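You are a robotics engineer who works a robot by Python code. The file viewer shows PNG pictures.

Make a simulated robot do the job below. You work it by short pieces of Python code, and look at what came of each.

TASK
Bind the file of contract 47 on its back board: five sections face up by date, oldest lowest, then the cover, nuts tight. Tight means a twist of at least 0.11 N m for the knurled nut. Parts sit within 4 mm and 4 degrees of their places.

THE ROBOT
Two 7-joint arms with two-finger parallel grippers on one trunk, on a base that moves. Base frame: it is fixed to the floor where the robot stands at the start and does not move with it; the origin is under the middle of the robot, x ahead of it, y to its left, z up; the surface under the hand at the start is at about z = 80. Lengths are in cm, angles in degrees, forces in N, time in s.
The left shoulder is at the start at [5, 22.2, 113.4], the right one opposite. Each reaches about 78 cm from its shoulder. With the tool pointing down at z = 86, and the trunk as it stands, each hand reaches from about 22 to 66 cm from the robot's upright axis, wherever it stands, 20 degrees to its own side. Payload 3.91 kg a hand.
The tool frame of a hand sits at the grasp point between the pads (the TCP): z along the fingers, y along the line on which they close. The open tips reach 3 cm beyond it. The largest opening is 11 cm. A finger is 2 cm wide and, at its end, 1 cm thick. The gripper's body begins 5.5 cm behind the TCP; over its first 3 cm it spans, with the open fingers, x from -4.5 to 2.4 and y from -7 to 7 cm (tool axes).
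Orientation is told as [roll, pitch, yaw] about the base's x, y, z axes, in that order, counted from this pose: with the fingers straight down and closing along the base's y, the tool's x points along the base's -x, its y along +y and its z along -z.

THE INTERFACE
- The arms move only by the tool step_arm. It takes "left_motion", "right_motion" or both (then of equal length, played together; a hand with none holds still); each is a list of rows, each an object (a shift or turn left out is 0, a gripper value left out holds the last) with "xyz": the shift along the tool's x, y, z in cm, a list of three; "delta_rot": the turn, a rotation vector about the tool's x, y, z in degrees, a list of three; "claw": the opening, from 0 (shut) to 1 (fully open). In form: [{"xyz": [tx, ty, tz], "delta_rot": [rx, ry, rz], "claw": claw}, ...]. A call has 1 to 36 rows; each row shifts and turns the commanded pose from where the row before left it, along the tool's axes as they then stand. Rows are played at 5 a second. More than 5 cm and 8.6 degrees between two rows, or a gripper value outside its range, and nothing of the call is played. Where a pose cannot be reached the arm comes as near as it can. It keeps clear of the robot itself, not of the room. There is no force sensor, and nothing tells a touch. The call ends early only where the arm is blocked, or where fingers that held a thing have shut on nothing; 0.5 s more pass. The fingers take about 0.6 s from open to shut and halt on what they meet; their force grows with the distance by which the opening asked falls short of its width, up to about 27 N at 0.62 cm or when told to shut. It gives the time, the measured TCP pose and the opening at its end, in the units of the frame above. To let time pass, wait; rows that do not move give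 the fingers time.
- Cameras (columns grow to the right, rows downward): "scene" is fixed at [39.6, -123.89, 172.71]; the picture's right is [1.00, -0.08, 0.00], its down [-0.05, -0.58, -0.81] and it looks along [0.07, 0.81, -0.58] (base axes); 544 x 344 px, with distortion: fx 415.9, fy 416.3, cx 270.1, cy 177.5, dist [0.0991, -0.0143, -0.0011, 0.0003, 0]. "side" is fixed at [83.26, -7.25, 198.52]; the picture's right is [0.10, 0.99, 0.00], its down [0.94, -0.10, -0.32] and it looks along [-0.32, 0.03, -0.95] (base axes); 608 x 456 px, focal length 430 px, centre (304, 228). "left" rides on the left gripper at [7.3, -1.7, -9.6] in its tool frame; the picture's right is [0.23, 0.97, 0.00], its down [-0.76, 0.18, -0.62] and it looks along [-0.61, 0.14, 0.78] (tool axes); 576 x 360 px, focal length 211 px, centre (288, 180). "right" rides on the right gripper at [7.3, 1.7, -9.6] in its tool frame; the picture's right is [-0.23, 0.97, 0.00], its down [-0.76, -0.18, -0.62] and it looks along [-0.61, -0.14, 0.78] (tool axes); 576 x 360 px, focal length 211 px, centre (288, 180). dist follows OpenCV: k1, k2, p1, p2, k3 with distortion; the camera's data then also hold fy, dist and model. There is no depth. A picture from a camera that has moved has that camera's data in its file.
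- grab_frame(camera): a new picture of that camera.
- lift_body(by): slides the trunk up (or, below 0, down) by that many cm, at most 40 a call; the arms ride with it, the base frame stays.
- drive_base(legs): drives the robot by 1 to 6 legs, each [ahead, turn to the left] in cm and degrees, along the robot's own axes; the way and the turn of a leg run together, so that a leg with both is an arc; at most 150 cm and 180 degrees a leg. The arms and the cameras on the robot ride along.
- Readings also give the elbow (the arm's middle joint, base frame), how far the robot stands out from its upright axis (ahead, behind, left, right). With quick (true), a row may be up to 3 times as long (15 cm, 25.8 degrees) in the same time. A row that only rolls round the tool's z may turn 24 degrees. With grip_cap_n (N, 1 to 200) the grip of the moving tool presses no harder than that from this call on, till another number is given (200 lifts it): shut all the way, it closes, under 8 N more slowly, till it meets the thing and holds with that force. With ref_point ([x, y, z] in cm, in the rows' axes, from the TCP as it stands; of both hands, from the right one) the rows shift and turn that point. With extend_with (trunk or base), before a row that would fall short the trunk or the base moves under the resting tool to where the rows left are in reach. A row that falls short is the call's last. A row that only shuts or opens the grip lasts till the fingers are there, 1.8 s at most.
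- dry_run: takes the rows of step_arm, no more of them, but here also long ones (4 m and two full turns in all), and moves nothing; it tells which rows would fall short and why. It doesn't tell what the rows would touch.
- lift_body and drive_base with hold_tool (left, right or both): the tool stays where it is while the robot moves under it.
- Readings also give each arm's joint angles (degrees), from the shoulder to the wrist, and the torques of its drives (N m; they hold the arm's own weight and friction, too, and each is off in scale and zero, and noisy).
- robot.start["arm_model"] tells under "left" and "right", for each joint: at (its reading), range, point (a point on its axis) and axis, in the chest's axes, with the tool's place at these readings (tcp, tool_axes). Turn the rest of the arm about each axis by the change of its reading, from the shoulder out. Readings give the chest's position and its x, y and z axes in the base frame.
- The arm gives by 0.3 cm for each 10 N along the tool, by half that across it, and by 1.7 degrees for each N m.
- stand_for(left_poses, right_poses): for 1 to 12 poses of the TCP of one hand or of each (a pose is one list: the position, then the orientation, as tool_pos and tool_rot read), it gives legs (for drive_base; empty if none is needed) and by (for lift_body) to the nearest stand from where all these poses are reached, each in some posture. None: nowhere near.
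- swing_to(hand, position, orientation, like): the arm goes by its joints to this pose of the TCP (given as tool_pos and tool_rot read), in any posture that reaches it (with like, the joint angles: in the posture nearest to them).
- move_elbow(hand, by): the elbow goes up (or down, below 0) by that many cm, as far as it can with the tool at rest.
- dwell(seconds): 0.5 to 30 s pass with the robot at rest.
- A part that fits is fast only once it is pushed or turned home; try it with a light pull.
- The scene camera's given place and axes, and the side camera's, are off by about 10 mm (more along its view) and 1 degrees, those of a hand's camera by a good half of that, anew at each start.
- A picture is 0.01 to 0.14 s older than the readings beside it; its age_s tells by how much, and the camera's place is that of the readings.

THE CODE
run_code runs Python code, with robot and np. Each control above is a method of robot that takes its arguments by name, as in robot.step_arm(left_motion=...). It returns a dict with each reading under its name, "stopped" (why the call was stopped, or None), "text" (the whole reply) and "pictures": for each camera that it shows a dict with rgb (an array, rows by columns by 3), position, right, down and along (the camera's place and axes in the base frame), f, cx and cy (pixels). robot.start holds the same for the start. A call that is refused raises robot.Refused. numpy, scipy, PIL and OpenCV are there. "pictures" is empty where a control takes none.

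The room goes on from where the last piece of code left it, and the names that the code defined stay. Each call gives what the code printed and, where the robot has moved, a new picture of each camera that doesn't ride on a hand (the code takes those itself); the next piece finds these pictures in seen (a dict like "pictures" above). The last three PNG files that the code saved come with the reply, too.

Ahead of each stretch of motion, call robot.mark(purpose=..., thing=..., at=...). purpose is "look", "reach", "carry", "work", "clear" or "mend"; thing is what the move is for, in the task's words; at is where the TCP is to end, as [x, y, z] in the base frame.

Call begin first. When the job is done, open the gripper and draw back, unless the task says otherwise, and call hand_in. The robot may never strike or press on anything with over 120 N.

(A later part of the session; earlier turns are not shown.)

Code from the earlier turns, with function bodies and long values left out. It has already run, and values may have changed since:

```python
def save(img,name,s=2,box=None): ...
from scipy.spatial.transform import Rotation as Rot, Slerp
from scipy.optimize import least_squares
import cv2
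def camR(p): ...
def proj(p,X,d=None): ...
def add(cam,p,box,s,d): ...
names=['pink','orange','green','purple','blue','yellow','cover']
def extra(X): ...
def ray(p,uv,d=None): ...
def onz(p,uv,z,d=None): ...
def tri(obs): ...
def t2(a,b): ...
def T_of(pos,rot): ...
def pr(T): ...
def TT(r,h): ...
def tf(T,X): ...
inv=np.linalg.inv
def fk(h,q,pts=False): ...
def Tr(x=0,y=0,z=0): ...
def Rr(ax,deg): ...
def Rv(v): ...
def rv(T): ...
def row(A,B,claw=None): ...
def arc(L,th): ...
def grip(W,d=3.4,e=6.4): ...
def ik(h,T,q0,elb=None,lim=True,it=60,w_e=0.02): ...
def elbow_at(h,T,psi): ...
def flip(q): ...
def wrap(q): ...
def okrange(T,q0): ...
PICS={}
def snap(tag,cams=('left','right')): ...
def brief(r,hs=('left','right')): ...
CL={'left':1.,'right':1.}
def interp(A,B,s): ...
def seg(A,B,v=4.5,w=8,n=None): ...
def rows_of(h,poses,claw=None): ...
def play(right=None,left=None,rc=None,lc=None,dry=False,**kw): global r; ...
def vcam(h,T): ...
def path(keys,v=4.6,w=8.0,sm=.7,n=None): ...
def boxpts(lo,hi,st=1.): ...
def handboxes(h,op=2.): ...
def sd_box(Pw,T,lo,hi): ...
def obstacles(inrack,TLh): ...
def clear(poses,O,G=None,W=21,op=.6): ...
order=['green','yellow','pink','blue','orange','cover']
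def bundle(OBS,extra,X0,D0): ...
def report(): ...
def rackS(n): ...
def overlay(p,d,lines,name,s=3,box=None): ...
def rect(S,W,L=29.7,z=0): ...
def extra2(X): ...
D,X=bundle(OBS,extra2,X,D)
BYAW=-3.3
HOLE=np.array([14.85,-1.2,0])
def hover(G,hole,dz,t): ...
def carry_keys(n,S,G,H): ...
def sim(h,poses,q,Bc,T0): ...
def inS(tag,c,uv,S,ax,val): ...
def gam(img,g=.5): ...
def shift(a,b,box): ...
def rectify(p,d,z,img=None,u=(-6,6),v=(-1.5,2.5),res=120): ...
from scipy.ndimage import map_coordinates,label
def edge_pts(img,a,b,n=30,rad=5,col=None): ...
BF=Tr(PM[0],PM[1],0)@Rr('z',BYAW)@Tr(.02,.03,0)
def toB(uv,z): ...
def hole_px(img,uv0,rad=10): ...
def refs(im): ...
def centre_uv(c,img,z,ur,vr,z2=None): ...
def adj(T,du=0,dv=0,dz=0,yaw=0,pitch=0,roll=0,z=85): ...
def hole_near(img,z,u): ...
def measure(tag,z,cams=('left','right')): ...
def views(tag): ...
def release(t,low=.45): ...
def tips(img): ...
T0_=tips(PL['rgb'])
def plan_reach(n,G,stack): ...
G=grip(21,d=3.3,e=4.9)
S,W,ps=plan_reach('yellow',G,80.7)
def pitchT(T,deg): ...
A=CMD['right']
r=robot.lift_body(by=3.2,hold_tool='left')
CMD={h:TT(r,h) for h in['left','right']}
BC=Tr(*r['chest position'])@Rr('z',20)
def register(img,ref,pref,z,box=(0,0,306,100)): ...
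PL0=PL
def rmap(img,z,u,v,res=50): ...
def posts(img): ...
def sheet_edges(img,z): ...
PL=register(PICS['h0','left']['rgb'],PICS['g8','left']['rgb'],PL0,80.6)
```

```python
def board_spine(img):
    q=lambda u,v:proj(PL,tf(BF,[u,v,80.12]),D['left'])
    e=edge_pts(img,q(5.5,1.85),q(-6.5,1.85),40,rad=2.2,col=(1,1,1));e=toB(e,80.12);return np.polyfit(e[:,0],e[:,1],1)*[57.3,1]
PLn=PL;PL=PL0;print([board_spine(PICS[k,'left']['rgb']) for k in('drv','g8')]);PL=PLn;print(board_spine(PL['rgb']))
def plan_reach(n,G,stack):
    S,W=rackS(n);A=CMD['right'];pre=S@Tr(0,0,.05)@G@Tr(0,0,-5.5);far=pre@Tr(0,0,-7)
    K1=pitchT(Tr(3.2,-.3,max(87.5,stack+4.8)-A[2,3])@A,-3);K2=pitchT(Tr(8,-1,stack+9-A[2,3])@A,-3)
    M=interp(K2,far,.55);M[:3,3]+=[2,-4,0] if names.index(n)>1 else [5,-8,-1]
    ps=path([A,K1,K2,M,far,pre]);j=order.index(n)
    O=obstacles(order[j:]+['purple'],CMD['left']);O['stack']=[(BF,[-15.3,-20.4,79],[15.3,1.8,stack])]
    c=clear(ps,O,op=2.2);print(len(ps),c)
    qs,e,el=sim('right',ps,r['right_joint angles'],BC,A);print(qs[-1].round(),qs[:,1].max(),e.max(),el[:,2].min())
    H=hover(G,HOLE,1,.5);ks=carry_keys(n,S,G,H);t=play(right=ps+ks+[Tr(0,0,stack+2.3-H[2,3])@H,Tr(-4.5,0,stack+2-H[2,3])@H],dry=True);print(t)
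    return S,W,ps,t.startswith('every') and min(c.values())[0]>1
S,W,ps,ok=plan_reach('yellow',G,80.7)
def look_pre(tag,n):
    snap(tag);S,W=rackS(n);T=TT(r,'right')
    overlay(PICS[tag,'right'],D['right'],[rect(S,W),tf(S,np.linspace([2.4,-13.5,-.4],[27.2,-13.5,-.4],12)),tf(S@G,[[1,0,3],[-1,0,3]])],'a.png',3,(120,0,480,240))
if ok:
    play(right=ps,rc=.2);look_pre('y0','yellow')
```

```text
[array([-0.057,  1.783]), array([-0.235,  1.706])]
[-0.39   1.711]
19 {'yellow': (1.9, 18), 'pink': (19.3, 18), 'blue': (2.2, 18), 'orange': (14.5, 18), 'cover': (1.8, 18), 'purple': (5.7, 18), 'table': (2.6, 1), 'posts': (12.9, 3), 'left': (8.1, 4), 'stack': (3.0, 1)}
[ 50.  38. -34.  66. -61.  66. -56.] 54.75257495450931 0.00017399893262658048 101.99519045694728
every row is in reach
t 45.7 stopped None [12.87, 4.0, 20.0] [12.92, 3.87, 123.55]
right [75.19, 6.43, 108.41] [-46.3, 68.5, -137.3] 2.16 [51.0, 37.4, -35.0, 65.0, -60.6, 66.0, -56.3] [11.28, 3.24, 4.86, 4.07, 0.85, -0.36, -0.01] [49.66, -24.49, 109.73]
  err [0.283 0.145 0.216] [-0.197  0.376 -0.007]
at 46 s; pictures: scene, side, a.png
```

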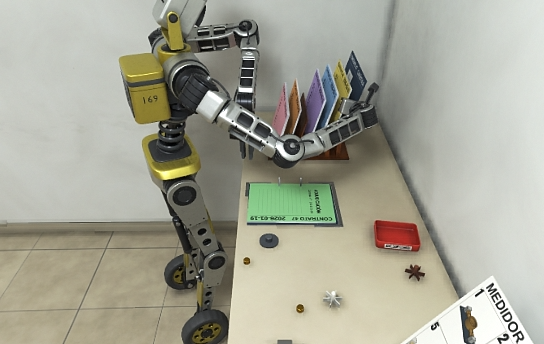

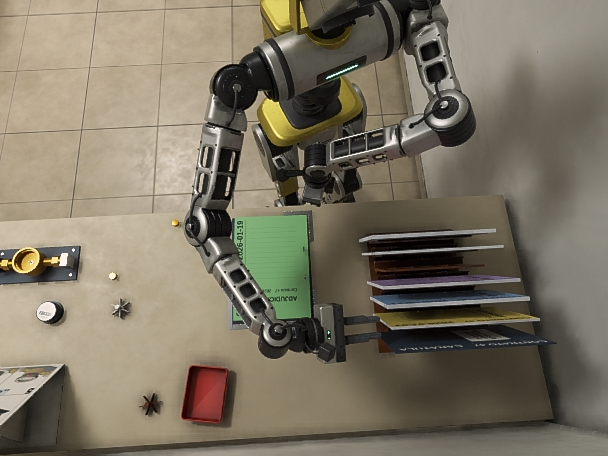

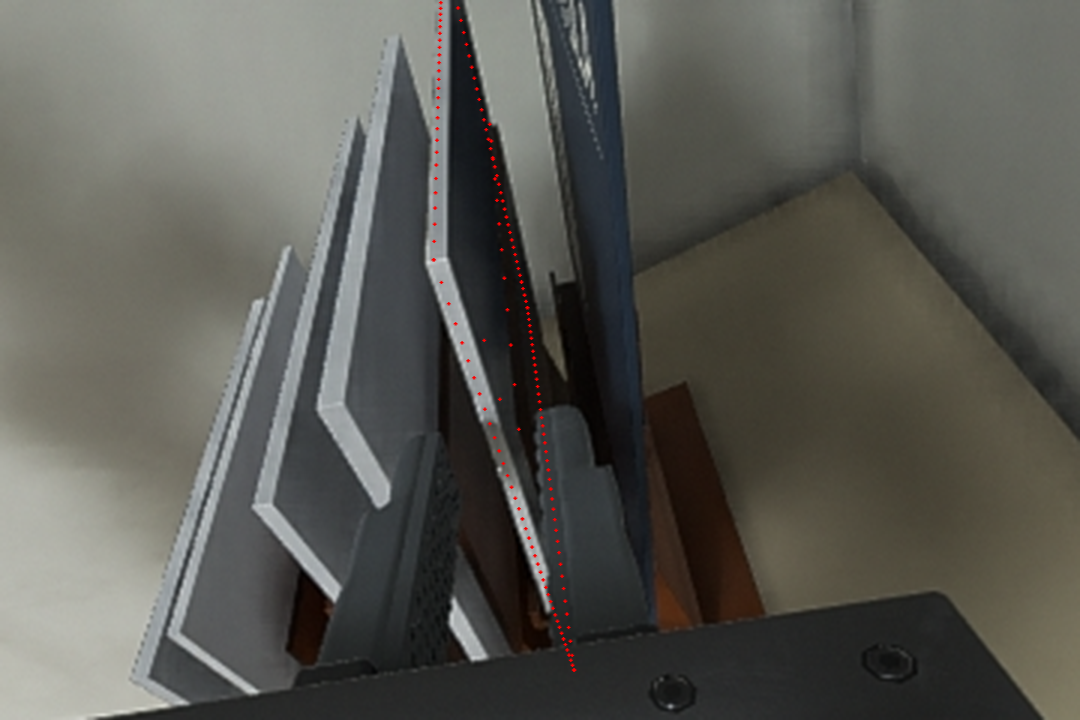

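```python
def resync(h='right',k=.75):
    CMD[h]=interp(CMD[h],TT(r,h),k)
def do_grip(n):
    S,W=rackS(n);Tg=S@Tr(0,0,.1)@G;ps=path([CMD['right'],Tg],v=3.5)
    play(right=ps+[Tg],rc=[CL['right']]*len(ps)+[0])
resync();do_grip('yellow')
snap('y1',['right']);overlay(PICS['y1','right'],D['right'],[rect(TT(r,'right')@inv(G),W)],'a.png',3,(120,0,480,240))
```

```text
t 47.1 stopped None [12.87, 4.0, 20.0] [12.92, 3.87, 123.55]
right [74.8, 11.5, 106.76] [-46.0, 69.2, -137.0] 0.49 [51.8, 31.3, -37.6, 63.0, -63.4, 61.4, -56.9] [11.55, 2.56, 4.32, 4.13, 0.66, -0.27, -0.01] [50.63, -21.5, 108.85]
  err [ 0.031 -0.112 -0.072] [ 0.2   -0.211  0.014]
at 47 s; pictures: scene, side, a.png
```

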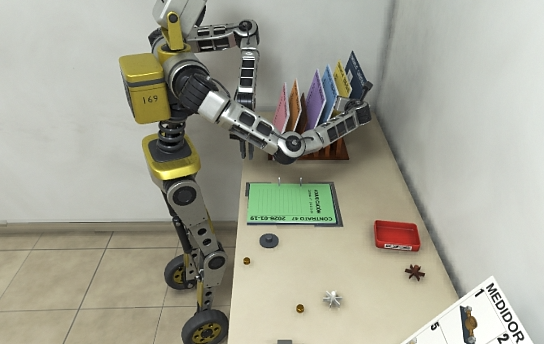

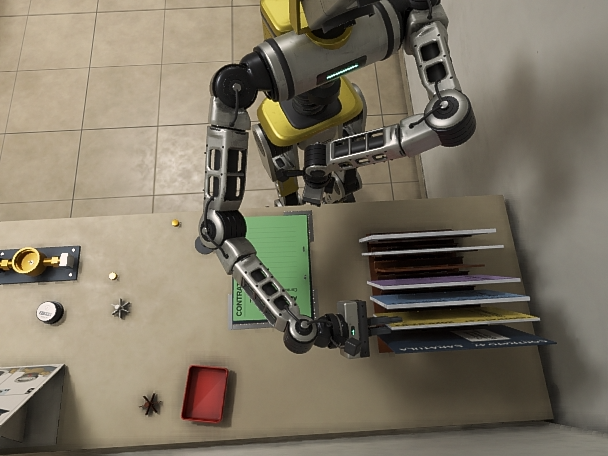

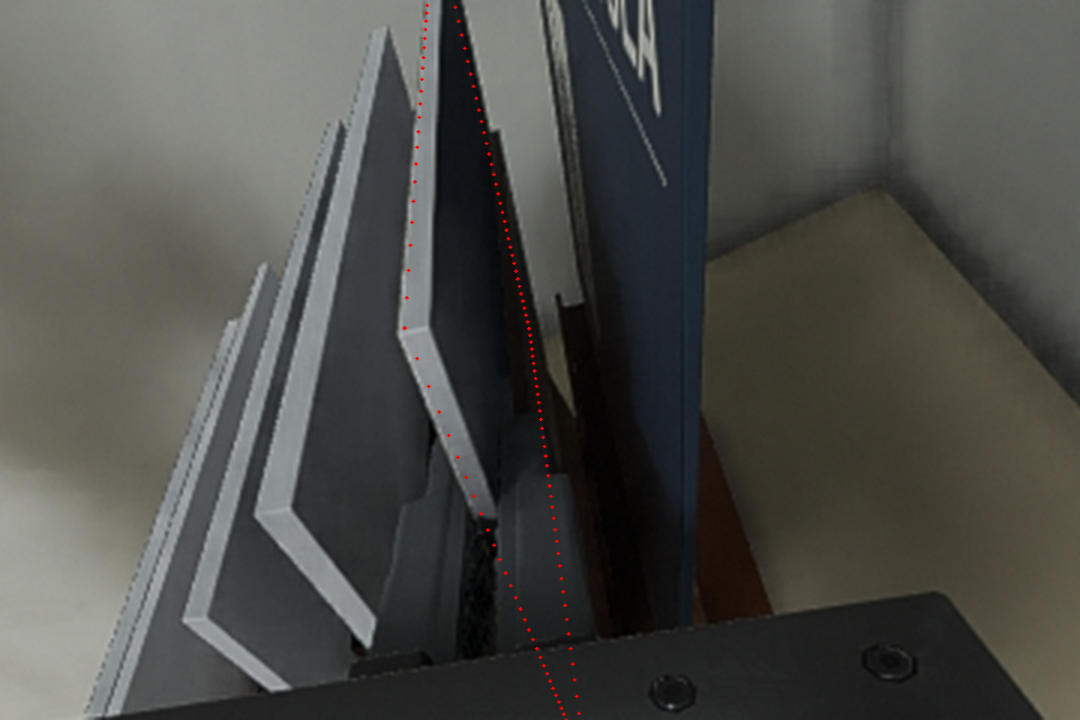

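```python
def do_carry(n,H,label):
    S,W=rackS(n);ks=carry_keys(n,S,G,Tr(0,0,1.6)@H)+[H];j=order.index(n)
    ps=seg(CMD['right'],ks[1],n=1)+path(ks[1:],sm=.5)
    c=clear(ps,obstacles(order[j+1:]+['purple'],CMD['left']),G,W);t=play(right=ps,dry=True);print(len(ps),c,t)
    assert t.startswith('every')
    robot.mark(purpose='carry',thing=label,at=H[:3,3].tolist())
    play(right=ps)
H=adj(hover(G,HOLE,1.1,.5),.15,-.15,0,-.9)
do_carry('yellow',H,'section of 2026-02-03 (yellow)')
measure('y2',85.5)
```

```text
24 {'pink': (14.6, 21), 'blue': (1.3, 0), 'orange': (12.9, 15), 'cover': (2.1, 0), 'purple': (5.6, 0), 'table': (1.1, 23), 'posts': (1.4, 23), 'left': (3.5, 21)} every row is in reach
t 53.1 stopped None [12.87, 4.0, 20.0] [12.88, 3.83, 123.54]
right [38.41, -17.78, 85.47] [-90.3, 0.0, 100.7] 0.49 [-32.5, 53.6, -61.8, 104.8, 78.6, 91.3, -135.8] [-1.99, 5.04, 0.82, 4.31, -1.25, 1.23, -0.02] [24.34, -39.92, 106.87]
  err [ 0.242 -0.233 -0.359] [ 0.056 -0.295 -0.1  ]
px [133.039  78.481] [39.083 91.442] 66 60
85.3 [-0.39   0.055 -0.351  0.467]
85.4 [-0.459  0.037 -0.465  0.446]
85.5 [-0.528  0.019 -0.58   0.425]
85.6 [-0.597  0.    -0.694  0.405]
85.7 [-0.667 -0.018 -0.808  0.384]
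near -15.23 spine [2.604 1.432] refs [ 0.013 -0.004 -0.005 -0.052 -0.052]
at 53 s; pictures: scene, side, a.png
```

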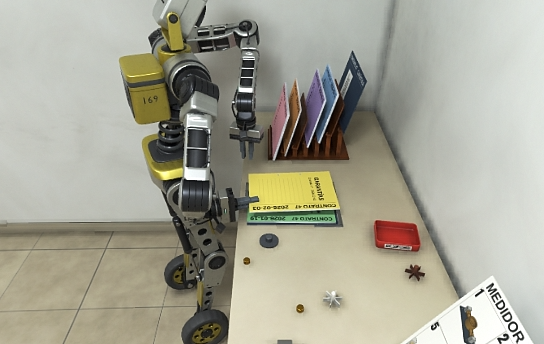

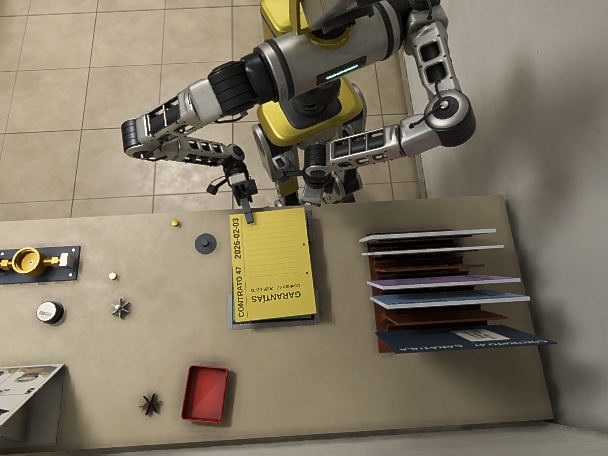

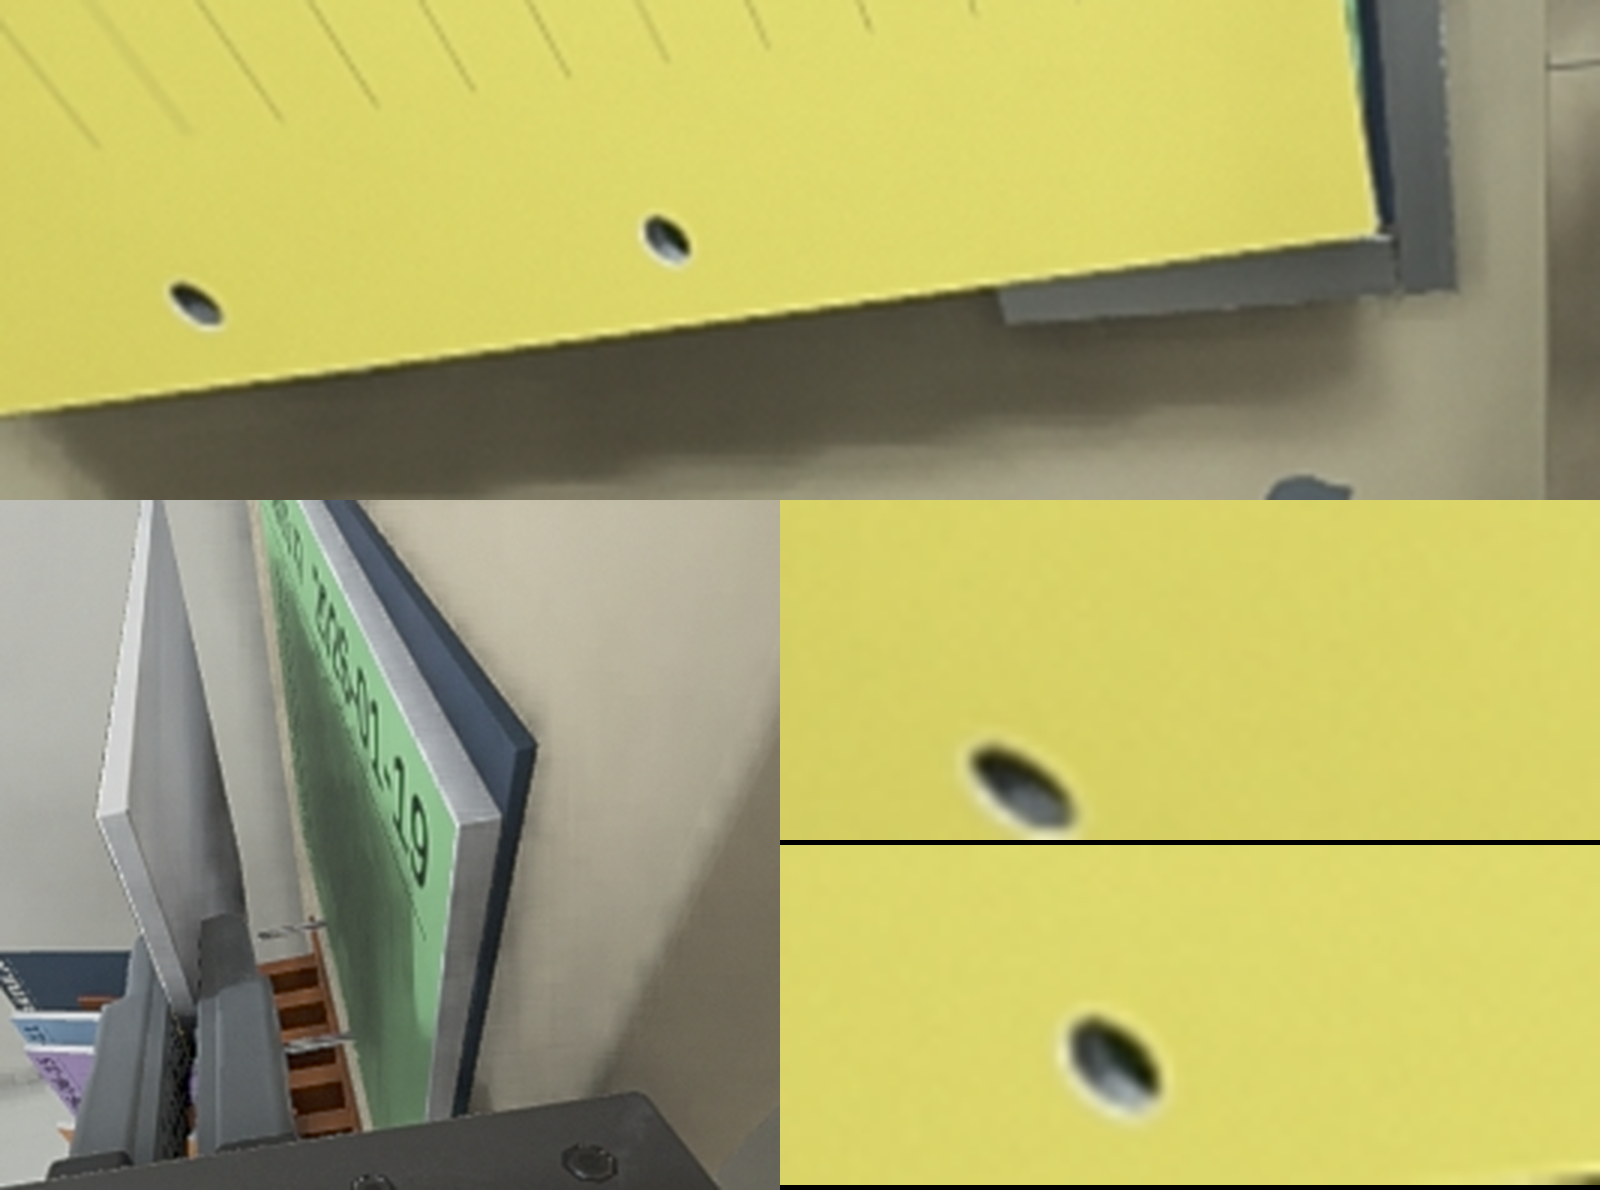

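```python
TGT=dict(near=-15.01,v=-.07,yaw=-.25)
def solve(tag,z,hl=14.85,mv=1.2):
    img=PICS[tag,'left']['rgb'];h=[hole_near(img,z,u)[0] for u in(-4,4)];dr=refs(img)-refs(PL['rgb'])
    for it in range(3):
        hb=toB(h,z);m=hb.mean(0);ya=np.degrees(np.arctan2(*(hb[1]-hb[0])[1::-1]));F=BF@Tr(m[0],m[1],z)@Rr('z',ya)
        q=lambda u,v:proj(PL,tf(F,[u,v,0]),D['left'])
        ne=toB(edge_pts(img,q(-hl,-1.6),q(-hl,.7),16,rad=3),z);se=toB(edge_pts(img,q(-9,mv),q(5,mv),rad=3),z)
        sp=np.polyfit(se[:,0],se[:,1],1);ya=.7*np.degrees(sp[0])+.3*ya
        nu=np.median(ne[:,0]+np.radians(ya)*(ne[:,1]-m[1]));z+=(m[0]-(nu+hl+.02))/.92
    du=TGT['near']-(hl-14.85)+dr[:2].mean()-nu;dv=TGT['v']+dr[2]-(m[1]+sp[1]-mv)/2;dy=TGT['yaw']-ya
    print('top z',round(z,2),'corr',np.array([du,dv,dy]),'refs',dr);return du,dv,dy,z
du,dv,dy,z=solve('y2',85.4)
play(right=seg(CMD['right'],adj(CMD['right'],du,dv,-.1,dy),n=2))
snap('y3');du,dv,dy,z=solve('y3',85.3);views('y3')
```

```text
top z 85.55 corr [ 0.467 -0.304 -3.176] refs [ 0.013 -0.004 -0.005 -0.052 -0.052]
t 54.0 stopped None [12.87, 4.0, 20.0] [12.88, 3.83, 123.54]
right [37.89, -17.14, 85.43] [-90.3, -0.1, 97.8] 0.49 [-32.8, 51.1, -61.4, 104.8, 79.2, 92.4, -137.8] [-2.19, 4.57, 0.11, 3.9, -1.24, 1.23, 0.04] [23.28, -39.45, 106.07]
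  err [ 0.024 -0.137 -0.299] [ 0.139 -0.284  0.176]
top z 85.45 corr [ 0.072  0.007 -0.08 ] refs [ 0.017 -0.001 -0.005 -0.045 -0.031]
at 54 s; pictures: scene, side, a.png
```

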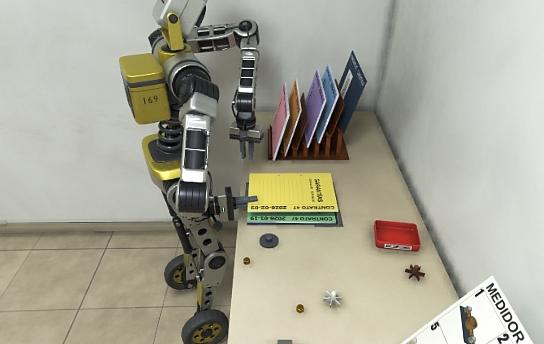

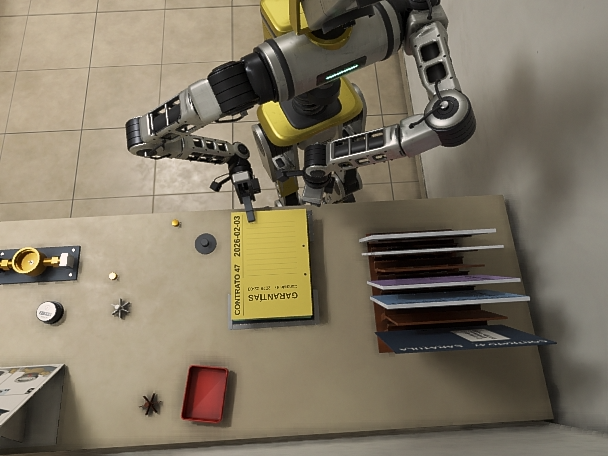

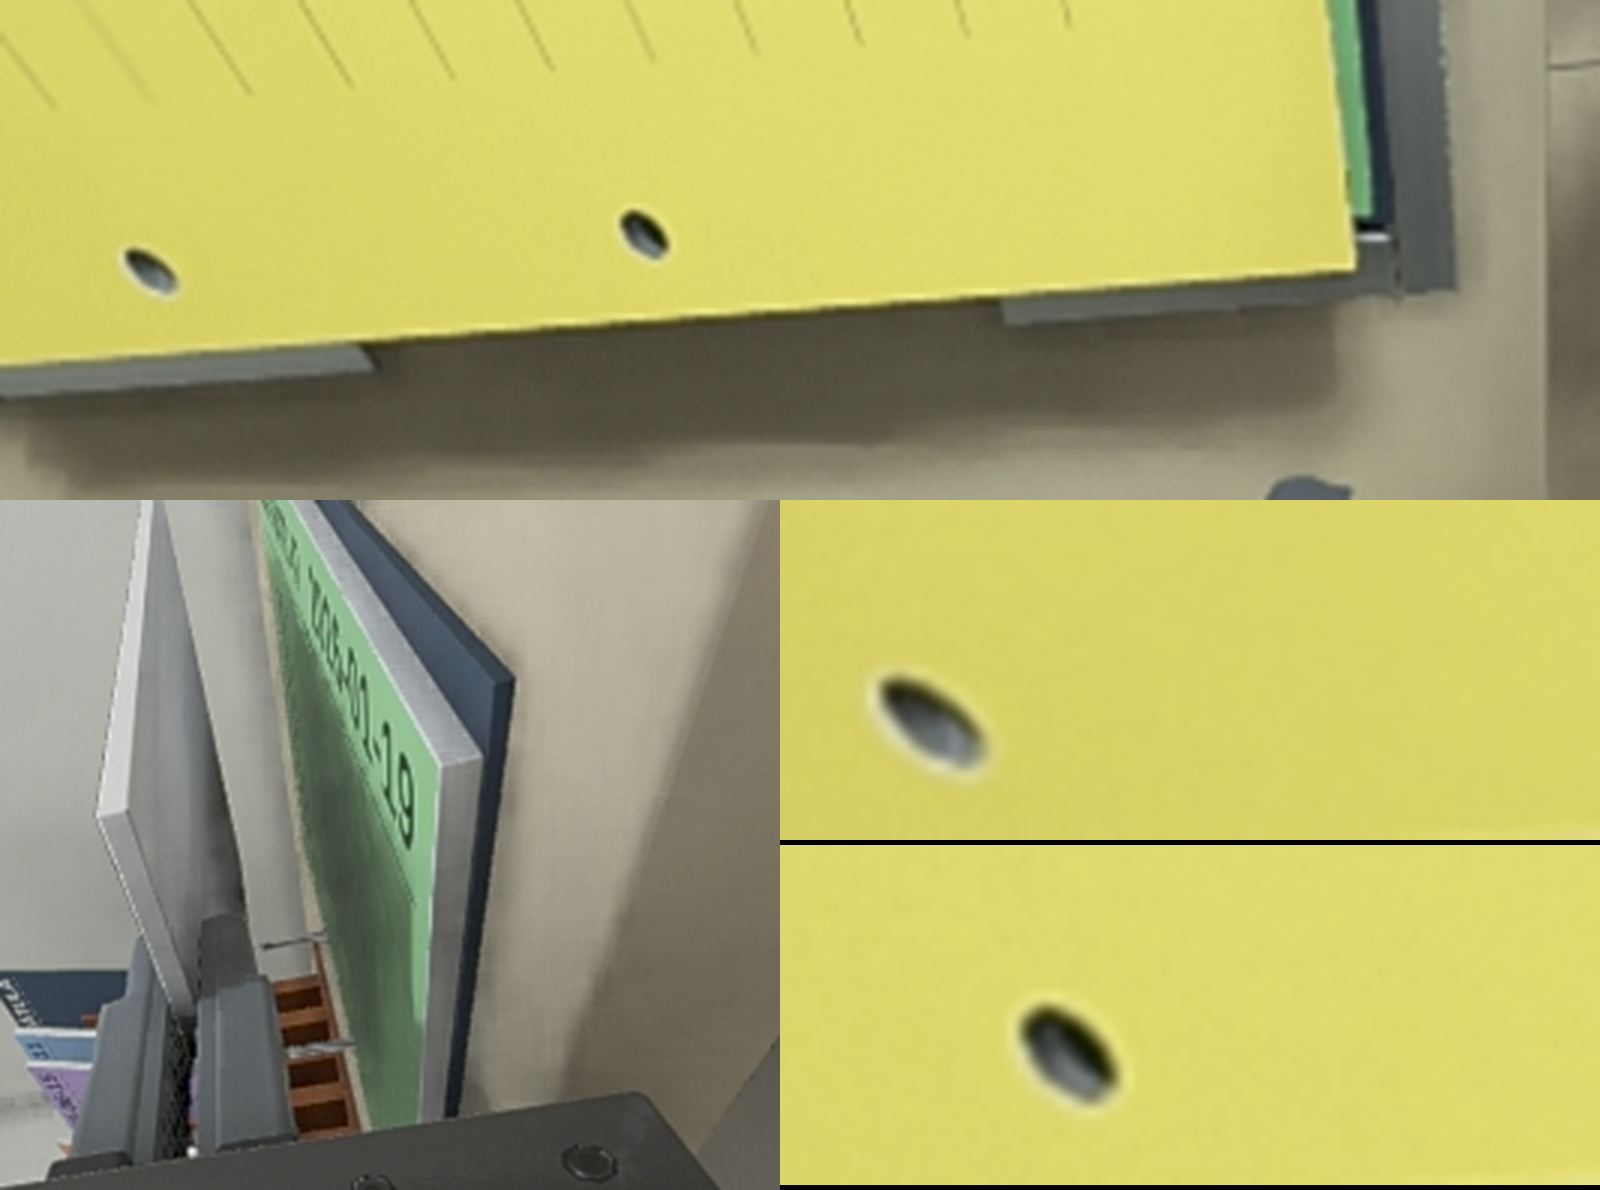

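```python
A=adj(CMD['right'],.04,.02,-.2)
play(right=[A]+seg(A,adj(A,dz=-1.2),n=3))
snap('y4');views('y4')
```

```text
t 55.2 stopped None [12.87, 4.0, 20.0] [12.85, 3.82, 123.54]
right [38.08, -17.14, 84.05] [-90.5, -0.3, 97.9] 0.49 [-31.6, 48.8, -61.3, 100.9, 78.8, 92.0, -135.8] [-1.59, 3.72, 0.25, 3.64, -1.11, 0.61, -0.17] [22.78, -38.63, 105.39]
  err [ 0.173 -0.154 -0.279] [ 0.365 -0.455  0.275]
at 55 s; pictures: scene, side, a.png
```

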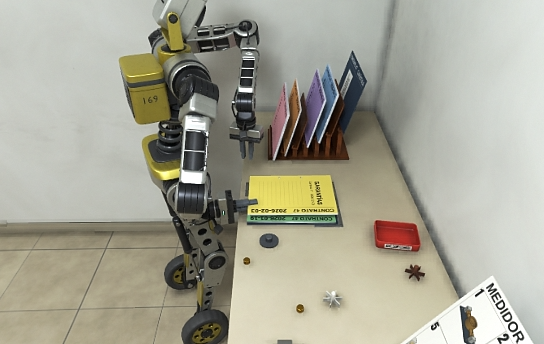

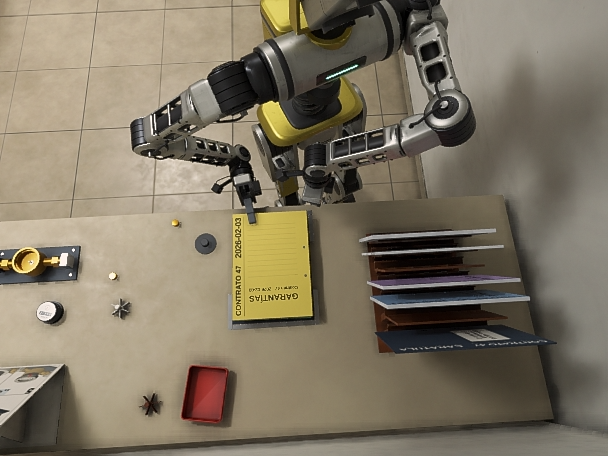

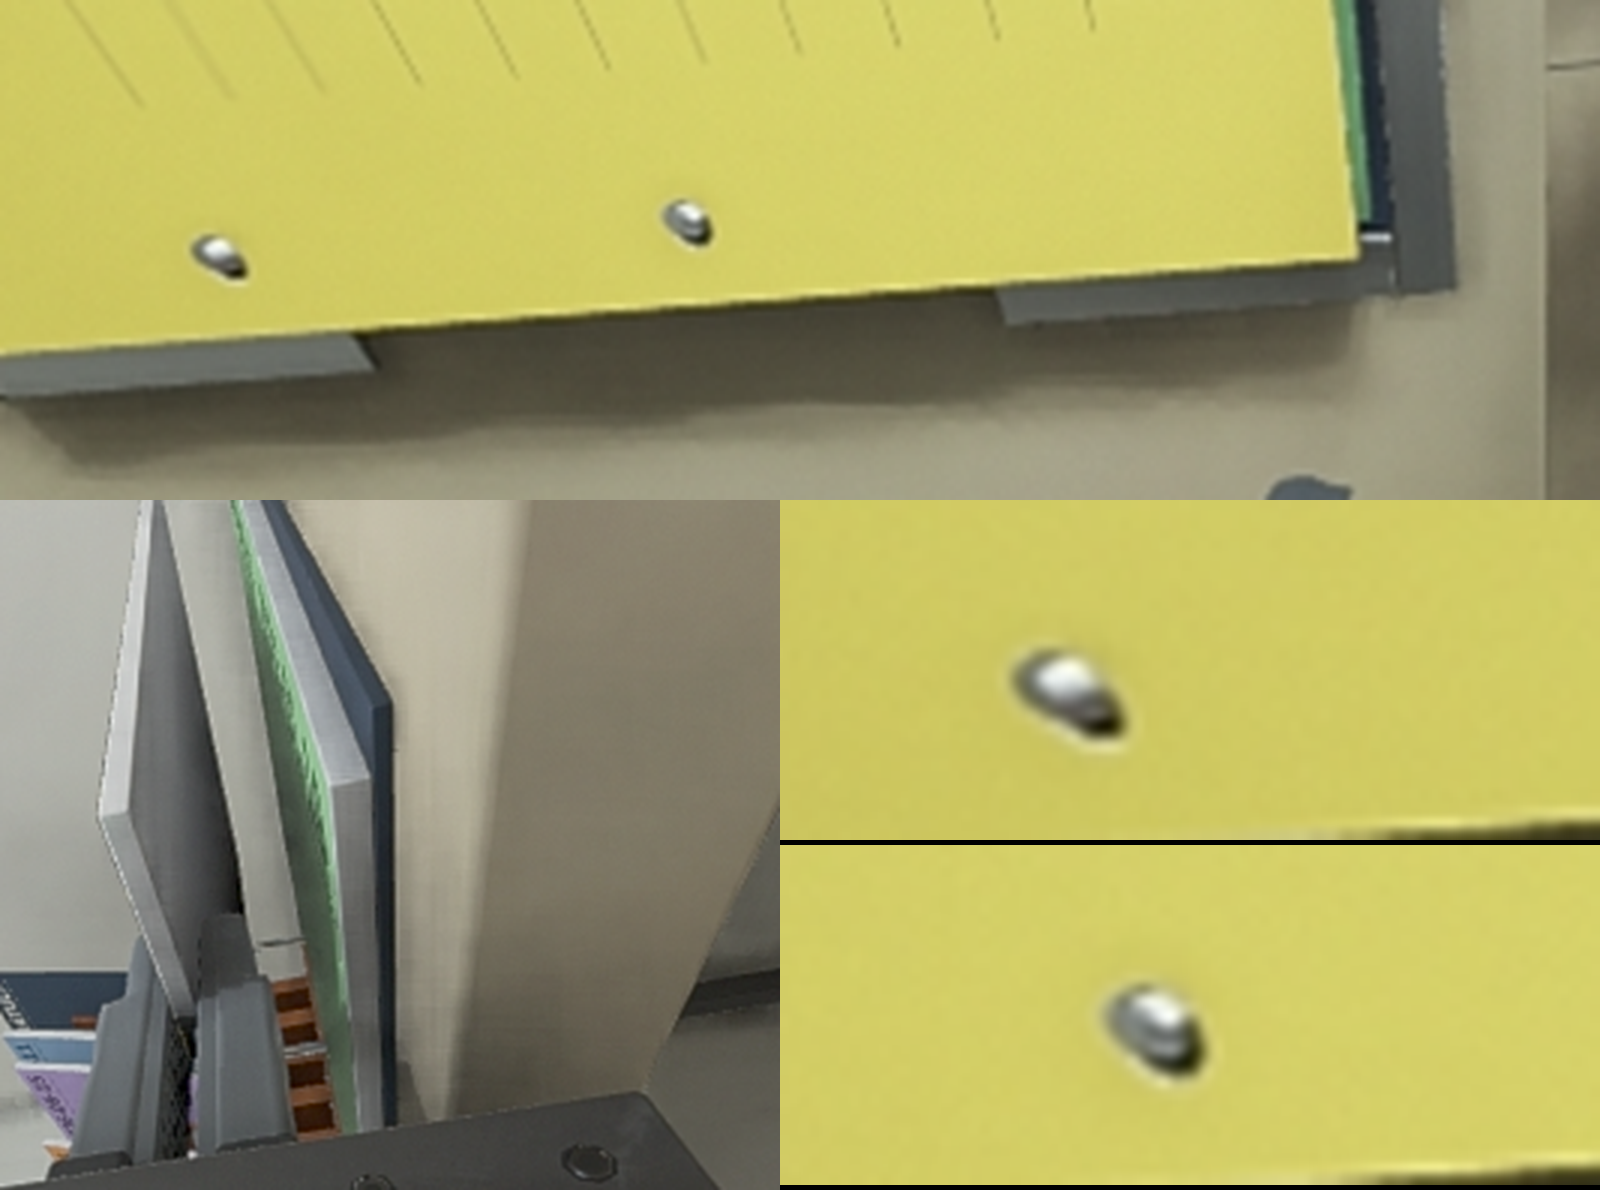

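```python
A=adj(CMD['right'],0,-.08,-1.8,pitch=2.6,z=83.8)
play(right=seg(CMD['right'],A,n=4));snap('y5')
release(.49,.4)
snap('y6');views('y6');print(board_spine(PICS['y6','left']['rgb']),tips(PICS['y6','left']['rgb'])-tips(PL['rgb']))
save(gam(PICS['y5','right']['rgb'],.7),'b.png',3,(200,0,500,260))
```

```text
t 56.6 stopped None [12.88, 4.0, 20.0] [12.9, 3.84, 123.53]
right [38.13, -17.21, 82.8] [-87.9, -0.6, 97.7] 0.49 [-31.6, 48.4, -61.2, 100.3, 80.9, 90.0, -135.3] [-2.62, 4.83, 0.72, 4.61, -1.11, 1.1, -0.04] [22.88, -38.5, 105.2]
  err [ 0.188 -0.142 -0.402] [ 0.167 -0.435  0.083]
t 58.9 stopped None [12.87, 4.0, 20.0] [12.87, 3.84, 123.54]
right [33.0, -16.86, 82.6] [-87.7, -0.3, 97.5] 1.21 [-35.6, 44.2, -63.4, 96.8, 75.9, 94.5, -135.2] [-3.53, 3.44, -0.56, 3.23, -0.56, 0.63, -0.01] [19.87, -38.12, 104.65]
  err [ 0.05  -0.08  -0.202] [-0.158 -0.276 -0.115]
[0.277 1.719] [-0.027  0.028 -0.045  0.019]
at 59 s; pictures: scene, side, a.png, b.png
```

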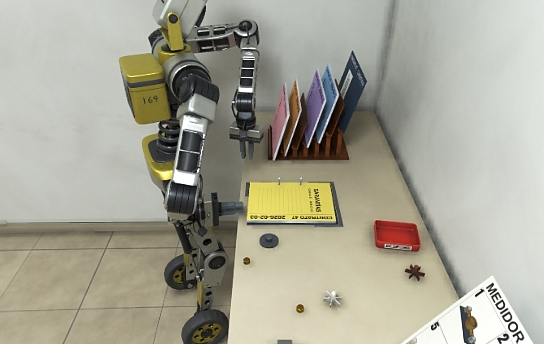

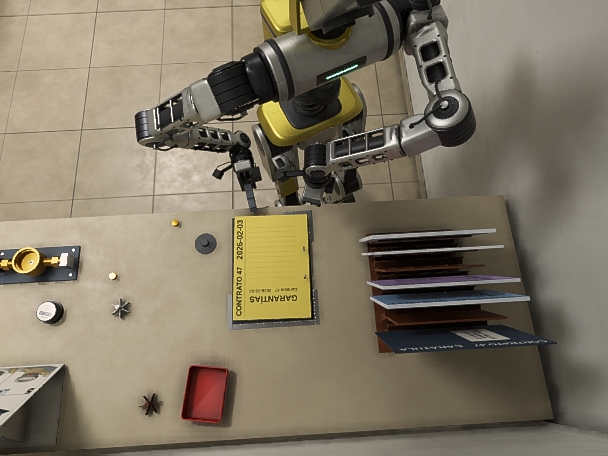

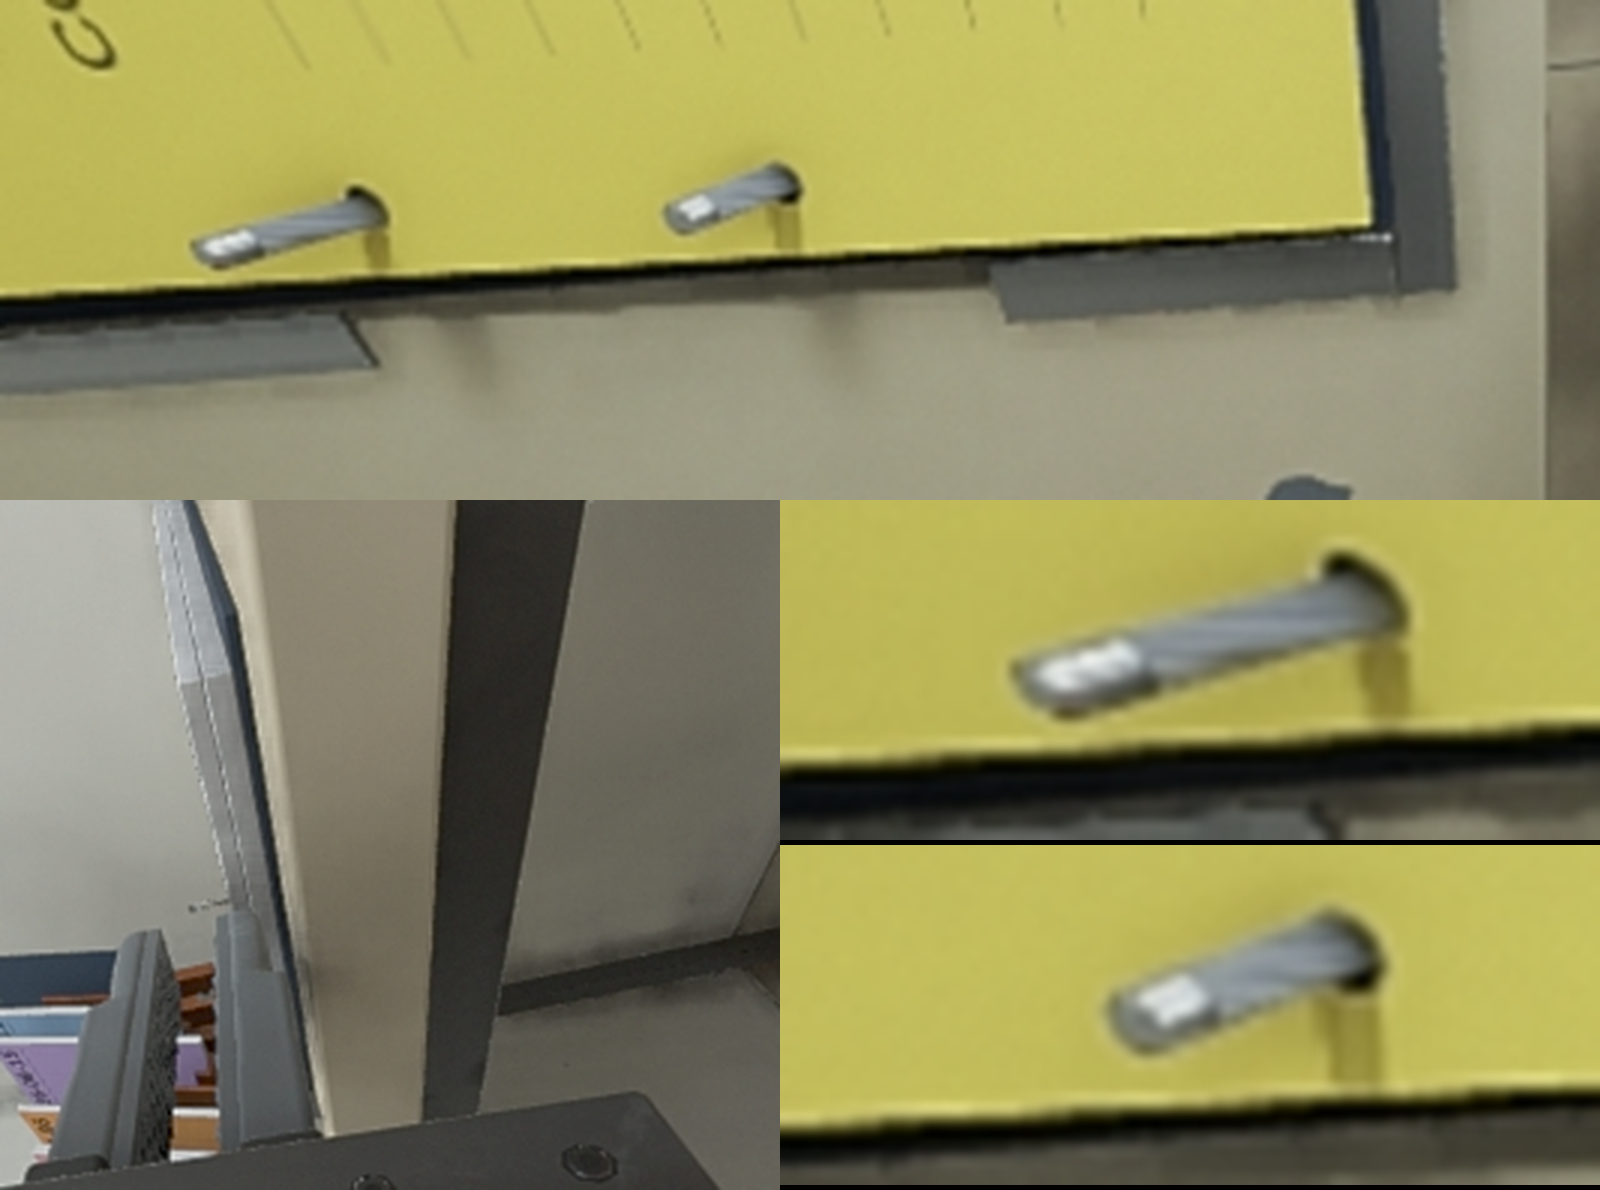

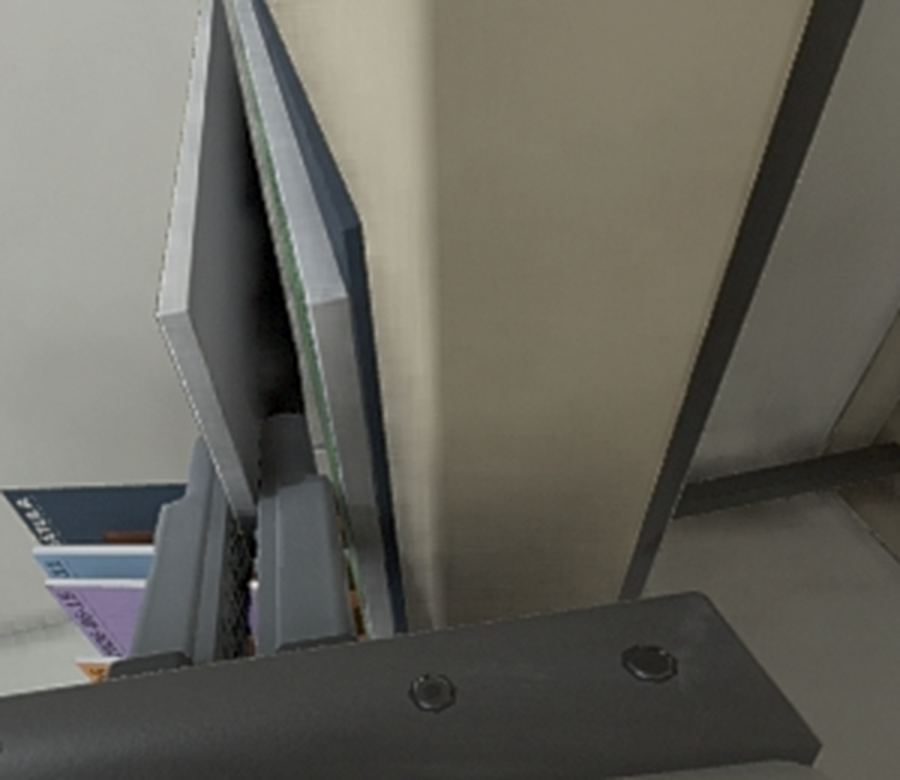

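```python
resync()
G=grip(21,d=6.0,e=4.8)
S,W,ps,ok=plan_reach('pink',G,81.22)
qs,e,el=sim('right',ps+[S@G],r['right_joint angles'],BC,CMD['right']);print(qs.round())
H=adj(hover(G,HOLE,1.3,.8),.1,-.05,0,-.9,3,4)
ks=carry_keys('pink',S,G,Tr(0,0,1.6)@H)+[H];p2=path(ks[1:],sm=.5)
print(clear([ks[0]]+p2,obstacles(order[3:]+['purple'],CMD['left']),G,W),H[:3,3])
q2,e,el=sim('right',p2,qs[-1],BC,ks[0]);print(q2[::2].round(),e.max())
```

```text
19 {'pink': (0.7, 18), 'blue': (11.3, 18), 'orange': (1.4, 18), 'cover': (17.7, 18), 'purple': (8.5, 18), 'table': (2.2, 0), 'posts': (10.8, 11), 'left': (2.6, 17), 'stack': (1.3, 0)}
[ 46.  60. -80. 114. -25.  14. -85.] 81.26326432369875 0.0005190178628052877 105.69821570308544
every row is in reach
[[ -36.   48.  -62.  102.   76.   94. -137.]
 [ -36.   54.  -60.  111.   78.   93. -140.]
 [ -34.   60.  -58.  116.   81.   90. -142.]
 [ -32.   64.  -57.  115.   78.   87. -144.]
 [ -30.   67.  -57.  114.   76.   84. -145.]
 [ -28.   70.  -56.  113.   73.   80. -145.]
 [ -25.   73.  -55.  112.   70.   77. -145.]
 [ -22.   75.  -55.  110.   66.   73. -145.]
 [ -20.   78.  -54.  109.   62.   69. -143.]
 [ -16.   80.  -53.  108.   57.   65. -142.]
 [ -13.   81.  -52.  108.   52.   60. -141.]
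 [ -10.   81.  -51.  110.   46.   53. -140.]
 [  -5.   81.  -50.  112.   39.   45. -138.]
 [   1.   80.  -50.  114.   30.   37. -133.]
 [   9.   78.  -53.  116.   17.   30. -123.]
 [  22.   76.  -59.  117.   -0.   25. -108.]
 [  38.   70.  -71.  117.  -18.   21.  -92.]
 [  44.   63.  -78.  115.  -24.   16.  -86.]
 [  46.   60.  -80.  114.  -25.   14.  -85.]
 [  51.   50.  -85.  108.  -27.    9.  -83.]]
{'blue': (7.0, 16), 'orange': (1.6, 0), 'cover': (11.6, 18), 'purple': (5.3, 15), 'table': (1.4, 0), 'posts': (1.5, 23), 'left': (2.7, 22)} [ 40.951 -17.633  87.838]
[[  56.   57.  -87.  114.  -26.   10.  -80.]
 [  47.   74.  -77.  120.  -19.   21.  -87.]
 [  37.   89.  -71.  119.   -3.   36. -104.]
 [  35.  100.  -76.  113.    4.   53. -114.]
 [  33.  104.  -85.  107.   15.   64. -123.]
 [  32.  103.  -94.  107.   30.   68. -129.]
 [  30.  101. -102.  109.   44.   72. -134.]
 [  28.   96. -109.  113.   58.   78. -141.]
 [  24.   89. -114.  116.   70.   86. -145.]
 [  20.   80. -117.  118.   81.   95. -147.]
 [  15.   69. -116.  119.   92.  105. -146.]
 [  12.   61. -114.  115.   99.  109. -142.]] 0.0002296334591921076
at 59 s; pictures: scene, side
```

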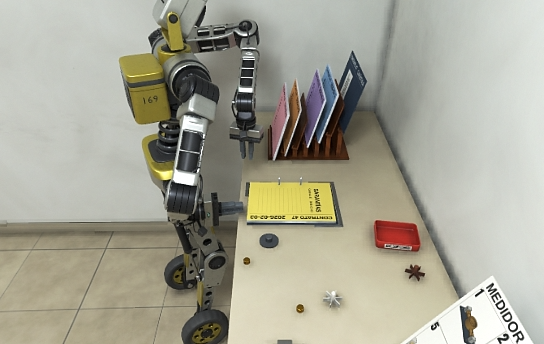

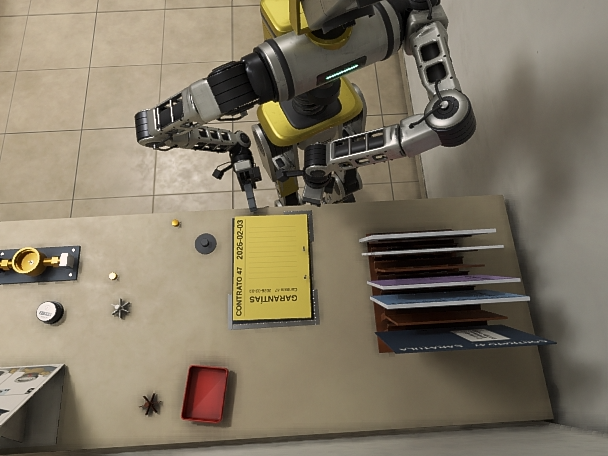

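```python
def reach_path(n,G,stack,d,off,fr):
    S,W=rackS(n);A=CMD['right'];pre=S@Tr(0,0,.05)@G@Tr(0,0,-d-2.2);far=pre@Tr(0,0,-6)
    K1=pitchT(Tr(2.8,-.3,max(87.5,stack+4.8,A[2,3]+2)-A[2,3])@A,-3);K2=pitchT(Tr(8,-1,stack+9-A[2,3])@A,-3)
    M=interp(K2,far,fr);M[:3,3]=interp(K2,far,.55)[:3,3]+off
    return path([A,K1,K2,M,far,pre])
O=obstacles(order[2:]+['purple'],CMD['left'])
for off in([5,-8,-1],[5,-8,-4],[5,-8,4],[5,-14,0],[9,-5,-1],[3,-5,-3]):
  for fr in(.3,.55,.85):
    ps=reach_path('pink',G,81.22,6,off,fr);qs,e,el=sim('right',ps+[S@G],r['right_joint angles'],BC,CMD['right'])
    print(off,fr,len(ps),qs[-1].round(),qs[:,1].max().round(),el[-1].round())
for psi in(-20,-30,-40):
    Tc=inv(BC)@S@G;q,_,p=ik('right',Tc,[30,40,-30,110,-80,50,-30],elbow_at('right',Tc,psi)[0])
    q2,e,el=sim('right',p2,q,BC,ks[0]);print(psi,q.round(),tf(BC,p[3]).round(),q2[:,1].max().round(),q2[-1].round())
```

```text
[5, -8, -1] 0.3 19 [ 51.  50. -85. 108. -28.   9. -82.] 80.0 [ 48. -30. 110.]
[5, -8, -1] 0.55 19 [ 49.  50. -83. 108. -34.   9. -76.] 83.0 [ 47. -30. 110.]
[5, -8, -1] 0.85 21 [ 46.  49. -79. 108. -45.  11. -67.] 87.0 [ 47. -30. 109.]
[5, -8, -4] 0.3 19 [ 51.  50. -86. 108. -25.   9. -84.] 78.0 [ 48. -30. 111.]
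[5, -8, -4] 0.55 19 [ 50.  50. -84. 108. -30.   9. -80.] 80.0 [ 48. -30. 110.]
[5, -8, -4] 0.85 21 [ 48.  50. -81. 108. -39.  10. -72.] 83.0 [ 47. -30. 110.]
[5, -8, 4] 0.3 19 [ 49.  50. -83. 108. -33.   9. -77.] 85.0 [ 47. -30. 110.]
[5, -8, 4] 0.55 19 [ 47.  49. -80. 108. -42.  10. -70.] 92.0 [ 47. -30. 110.]
[5, -8, 4] 0.85 21 [ 41.  49. -73. 108. -57.  13. -56.] 98.0 [ 46. -30. 108.]
[5, -14, 0] 0.3 19 [ 48.  50. -82. 108. -36.   9. -74.] 85.0 [ 47. -30. 110.]
[5, -14, 0] 0.55 19 [ 47.  49. -80. 108. -43.  10. -69.] 89.0 [ 47. -30. 109.]
[5, -14, 0] 0.85 22 [ 43.  49. -75. 108. -53.  12. -60.] 93.0 [ 46. -30. 108.]
[9, -5, -1] 0.3 19 [ 52.  50. -86. 108. -23.   8. -86.] 78.0 [ 48. -30. 111.]
[9, -5, -1] 0.55 19 [ 50.  50. -85. 108. -28.   9. -81.] 79.0 [ 48. -30. 110.]
[9, -5, -1] 0.85 20 [ 48.  50. -82. 108. -38.  10. -73.] 81.0 [ 47. -30. 110.]
[3, -5, -3] 0.3 19 [ 52.  50. -86. 108. -22.   8. -87.] 78.0 [ 48. -30. 111.]
[3, -5, -3] 0.55 19 [ 50.  50. -85. 108. -28.   9. -82.] 80.0 [ 48. -30. 110.]
[3, -5, -3] 0.85 20 [ 48.  50. -82. 108. -37.  10. -73.] 83.0 [ 47. -30. 110.]
-20 [ 31.  46. -61. 108. -73.  20. -46.] [ 44. -30. 105.] 84.0 [-63.  -3.  11. 115.   1.  34. -85.]
-30 [ 23.  41. -48. 108. -82.  28. -41.] [ 41. -29. 102.] 71.0 [-62.  -9.  15. 115. -11.  35. -75.]
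-40 [ 16.  35. -38. 108. -89.  36. -40.] [ 38. -28. 100.] 60.0 [-60. -15.  20. 115. -24.  37. -64.]
at 59 s; pictures: none, as the robot has not moved
```

```python
ps=reach_path('pink',G,81.22,6,[6,-6,-1],.6)
O['stack']=[(BF,[-15.3,-20.4,79],[15.3,1.8,81.22])]
c=clear(ps,O,op=2.3);t=play(right=ps+ks+[Tr(0,0,-2)@H,Tr(-7.5,0,-2)@H],dry=True);print(c,t,clear([S@G],O,op=2.3))
if t.startswith('every') and min(c.values())[0]>1:
    robot.mark(purpose='reach',thing='section of 2026-05-28 (pink)',at=(S@G)[:3,3].tolist())
    play(right=ps,rc=.2);look_pre('p0','pink')
```

```text
{'pink': (1.8, 18), 'blue': (12.6, 18), 'orange': (2.2, 18), 'cover': (18.8, 18), 'purple': (9.0, 18), 'table': (2.2, 0), 'posts': (10.7, 11), 'left': (2.6, 18), 'stack': (1.3, 0)} every row is in reach {'pink': (0.8, 0), 'blue': (9.0, 0), 'orange': (0.8, 0), 'cover': (16.5, 0), 'purple': (5.4, 0), 'table': (13.9, 0), 'posts': (12.4, 0), 'left': (4.1, 0), 'stack': (14.7, 0)}
t 63.2 stopped None [12.87, 4.0, 20.0] [12.82, 3.99, 123.55]
right [53.02, 7.45, 99.14] [-46.8, 69.1, -137.8] 2.08 [38.7, 64.7, -71.1, 115.6, -28.0, 18.5, -83.0] [6.07, 4.47, 5.54, 3.2, 0.39, 0.08, -0.13] [43.24, -36.72, 112.6]
  err [ 0.034 -0.053  0.046] [ 0.342  0.055 -0.04 ]
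at 63 s; pictures: scene, side, a.png
```

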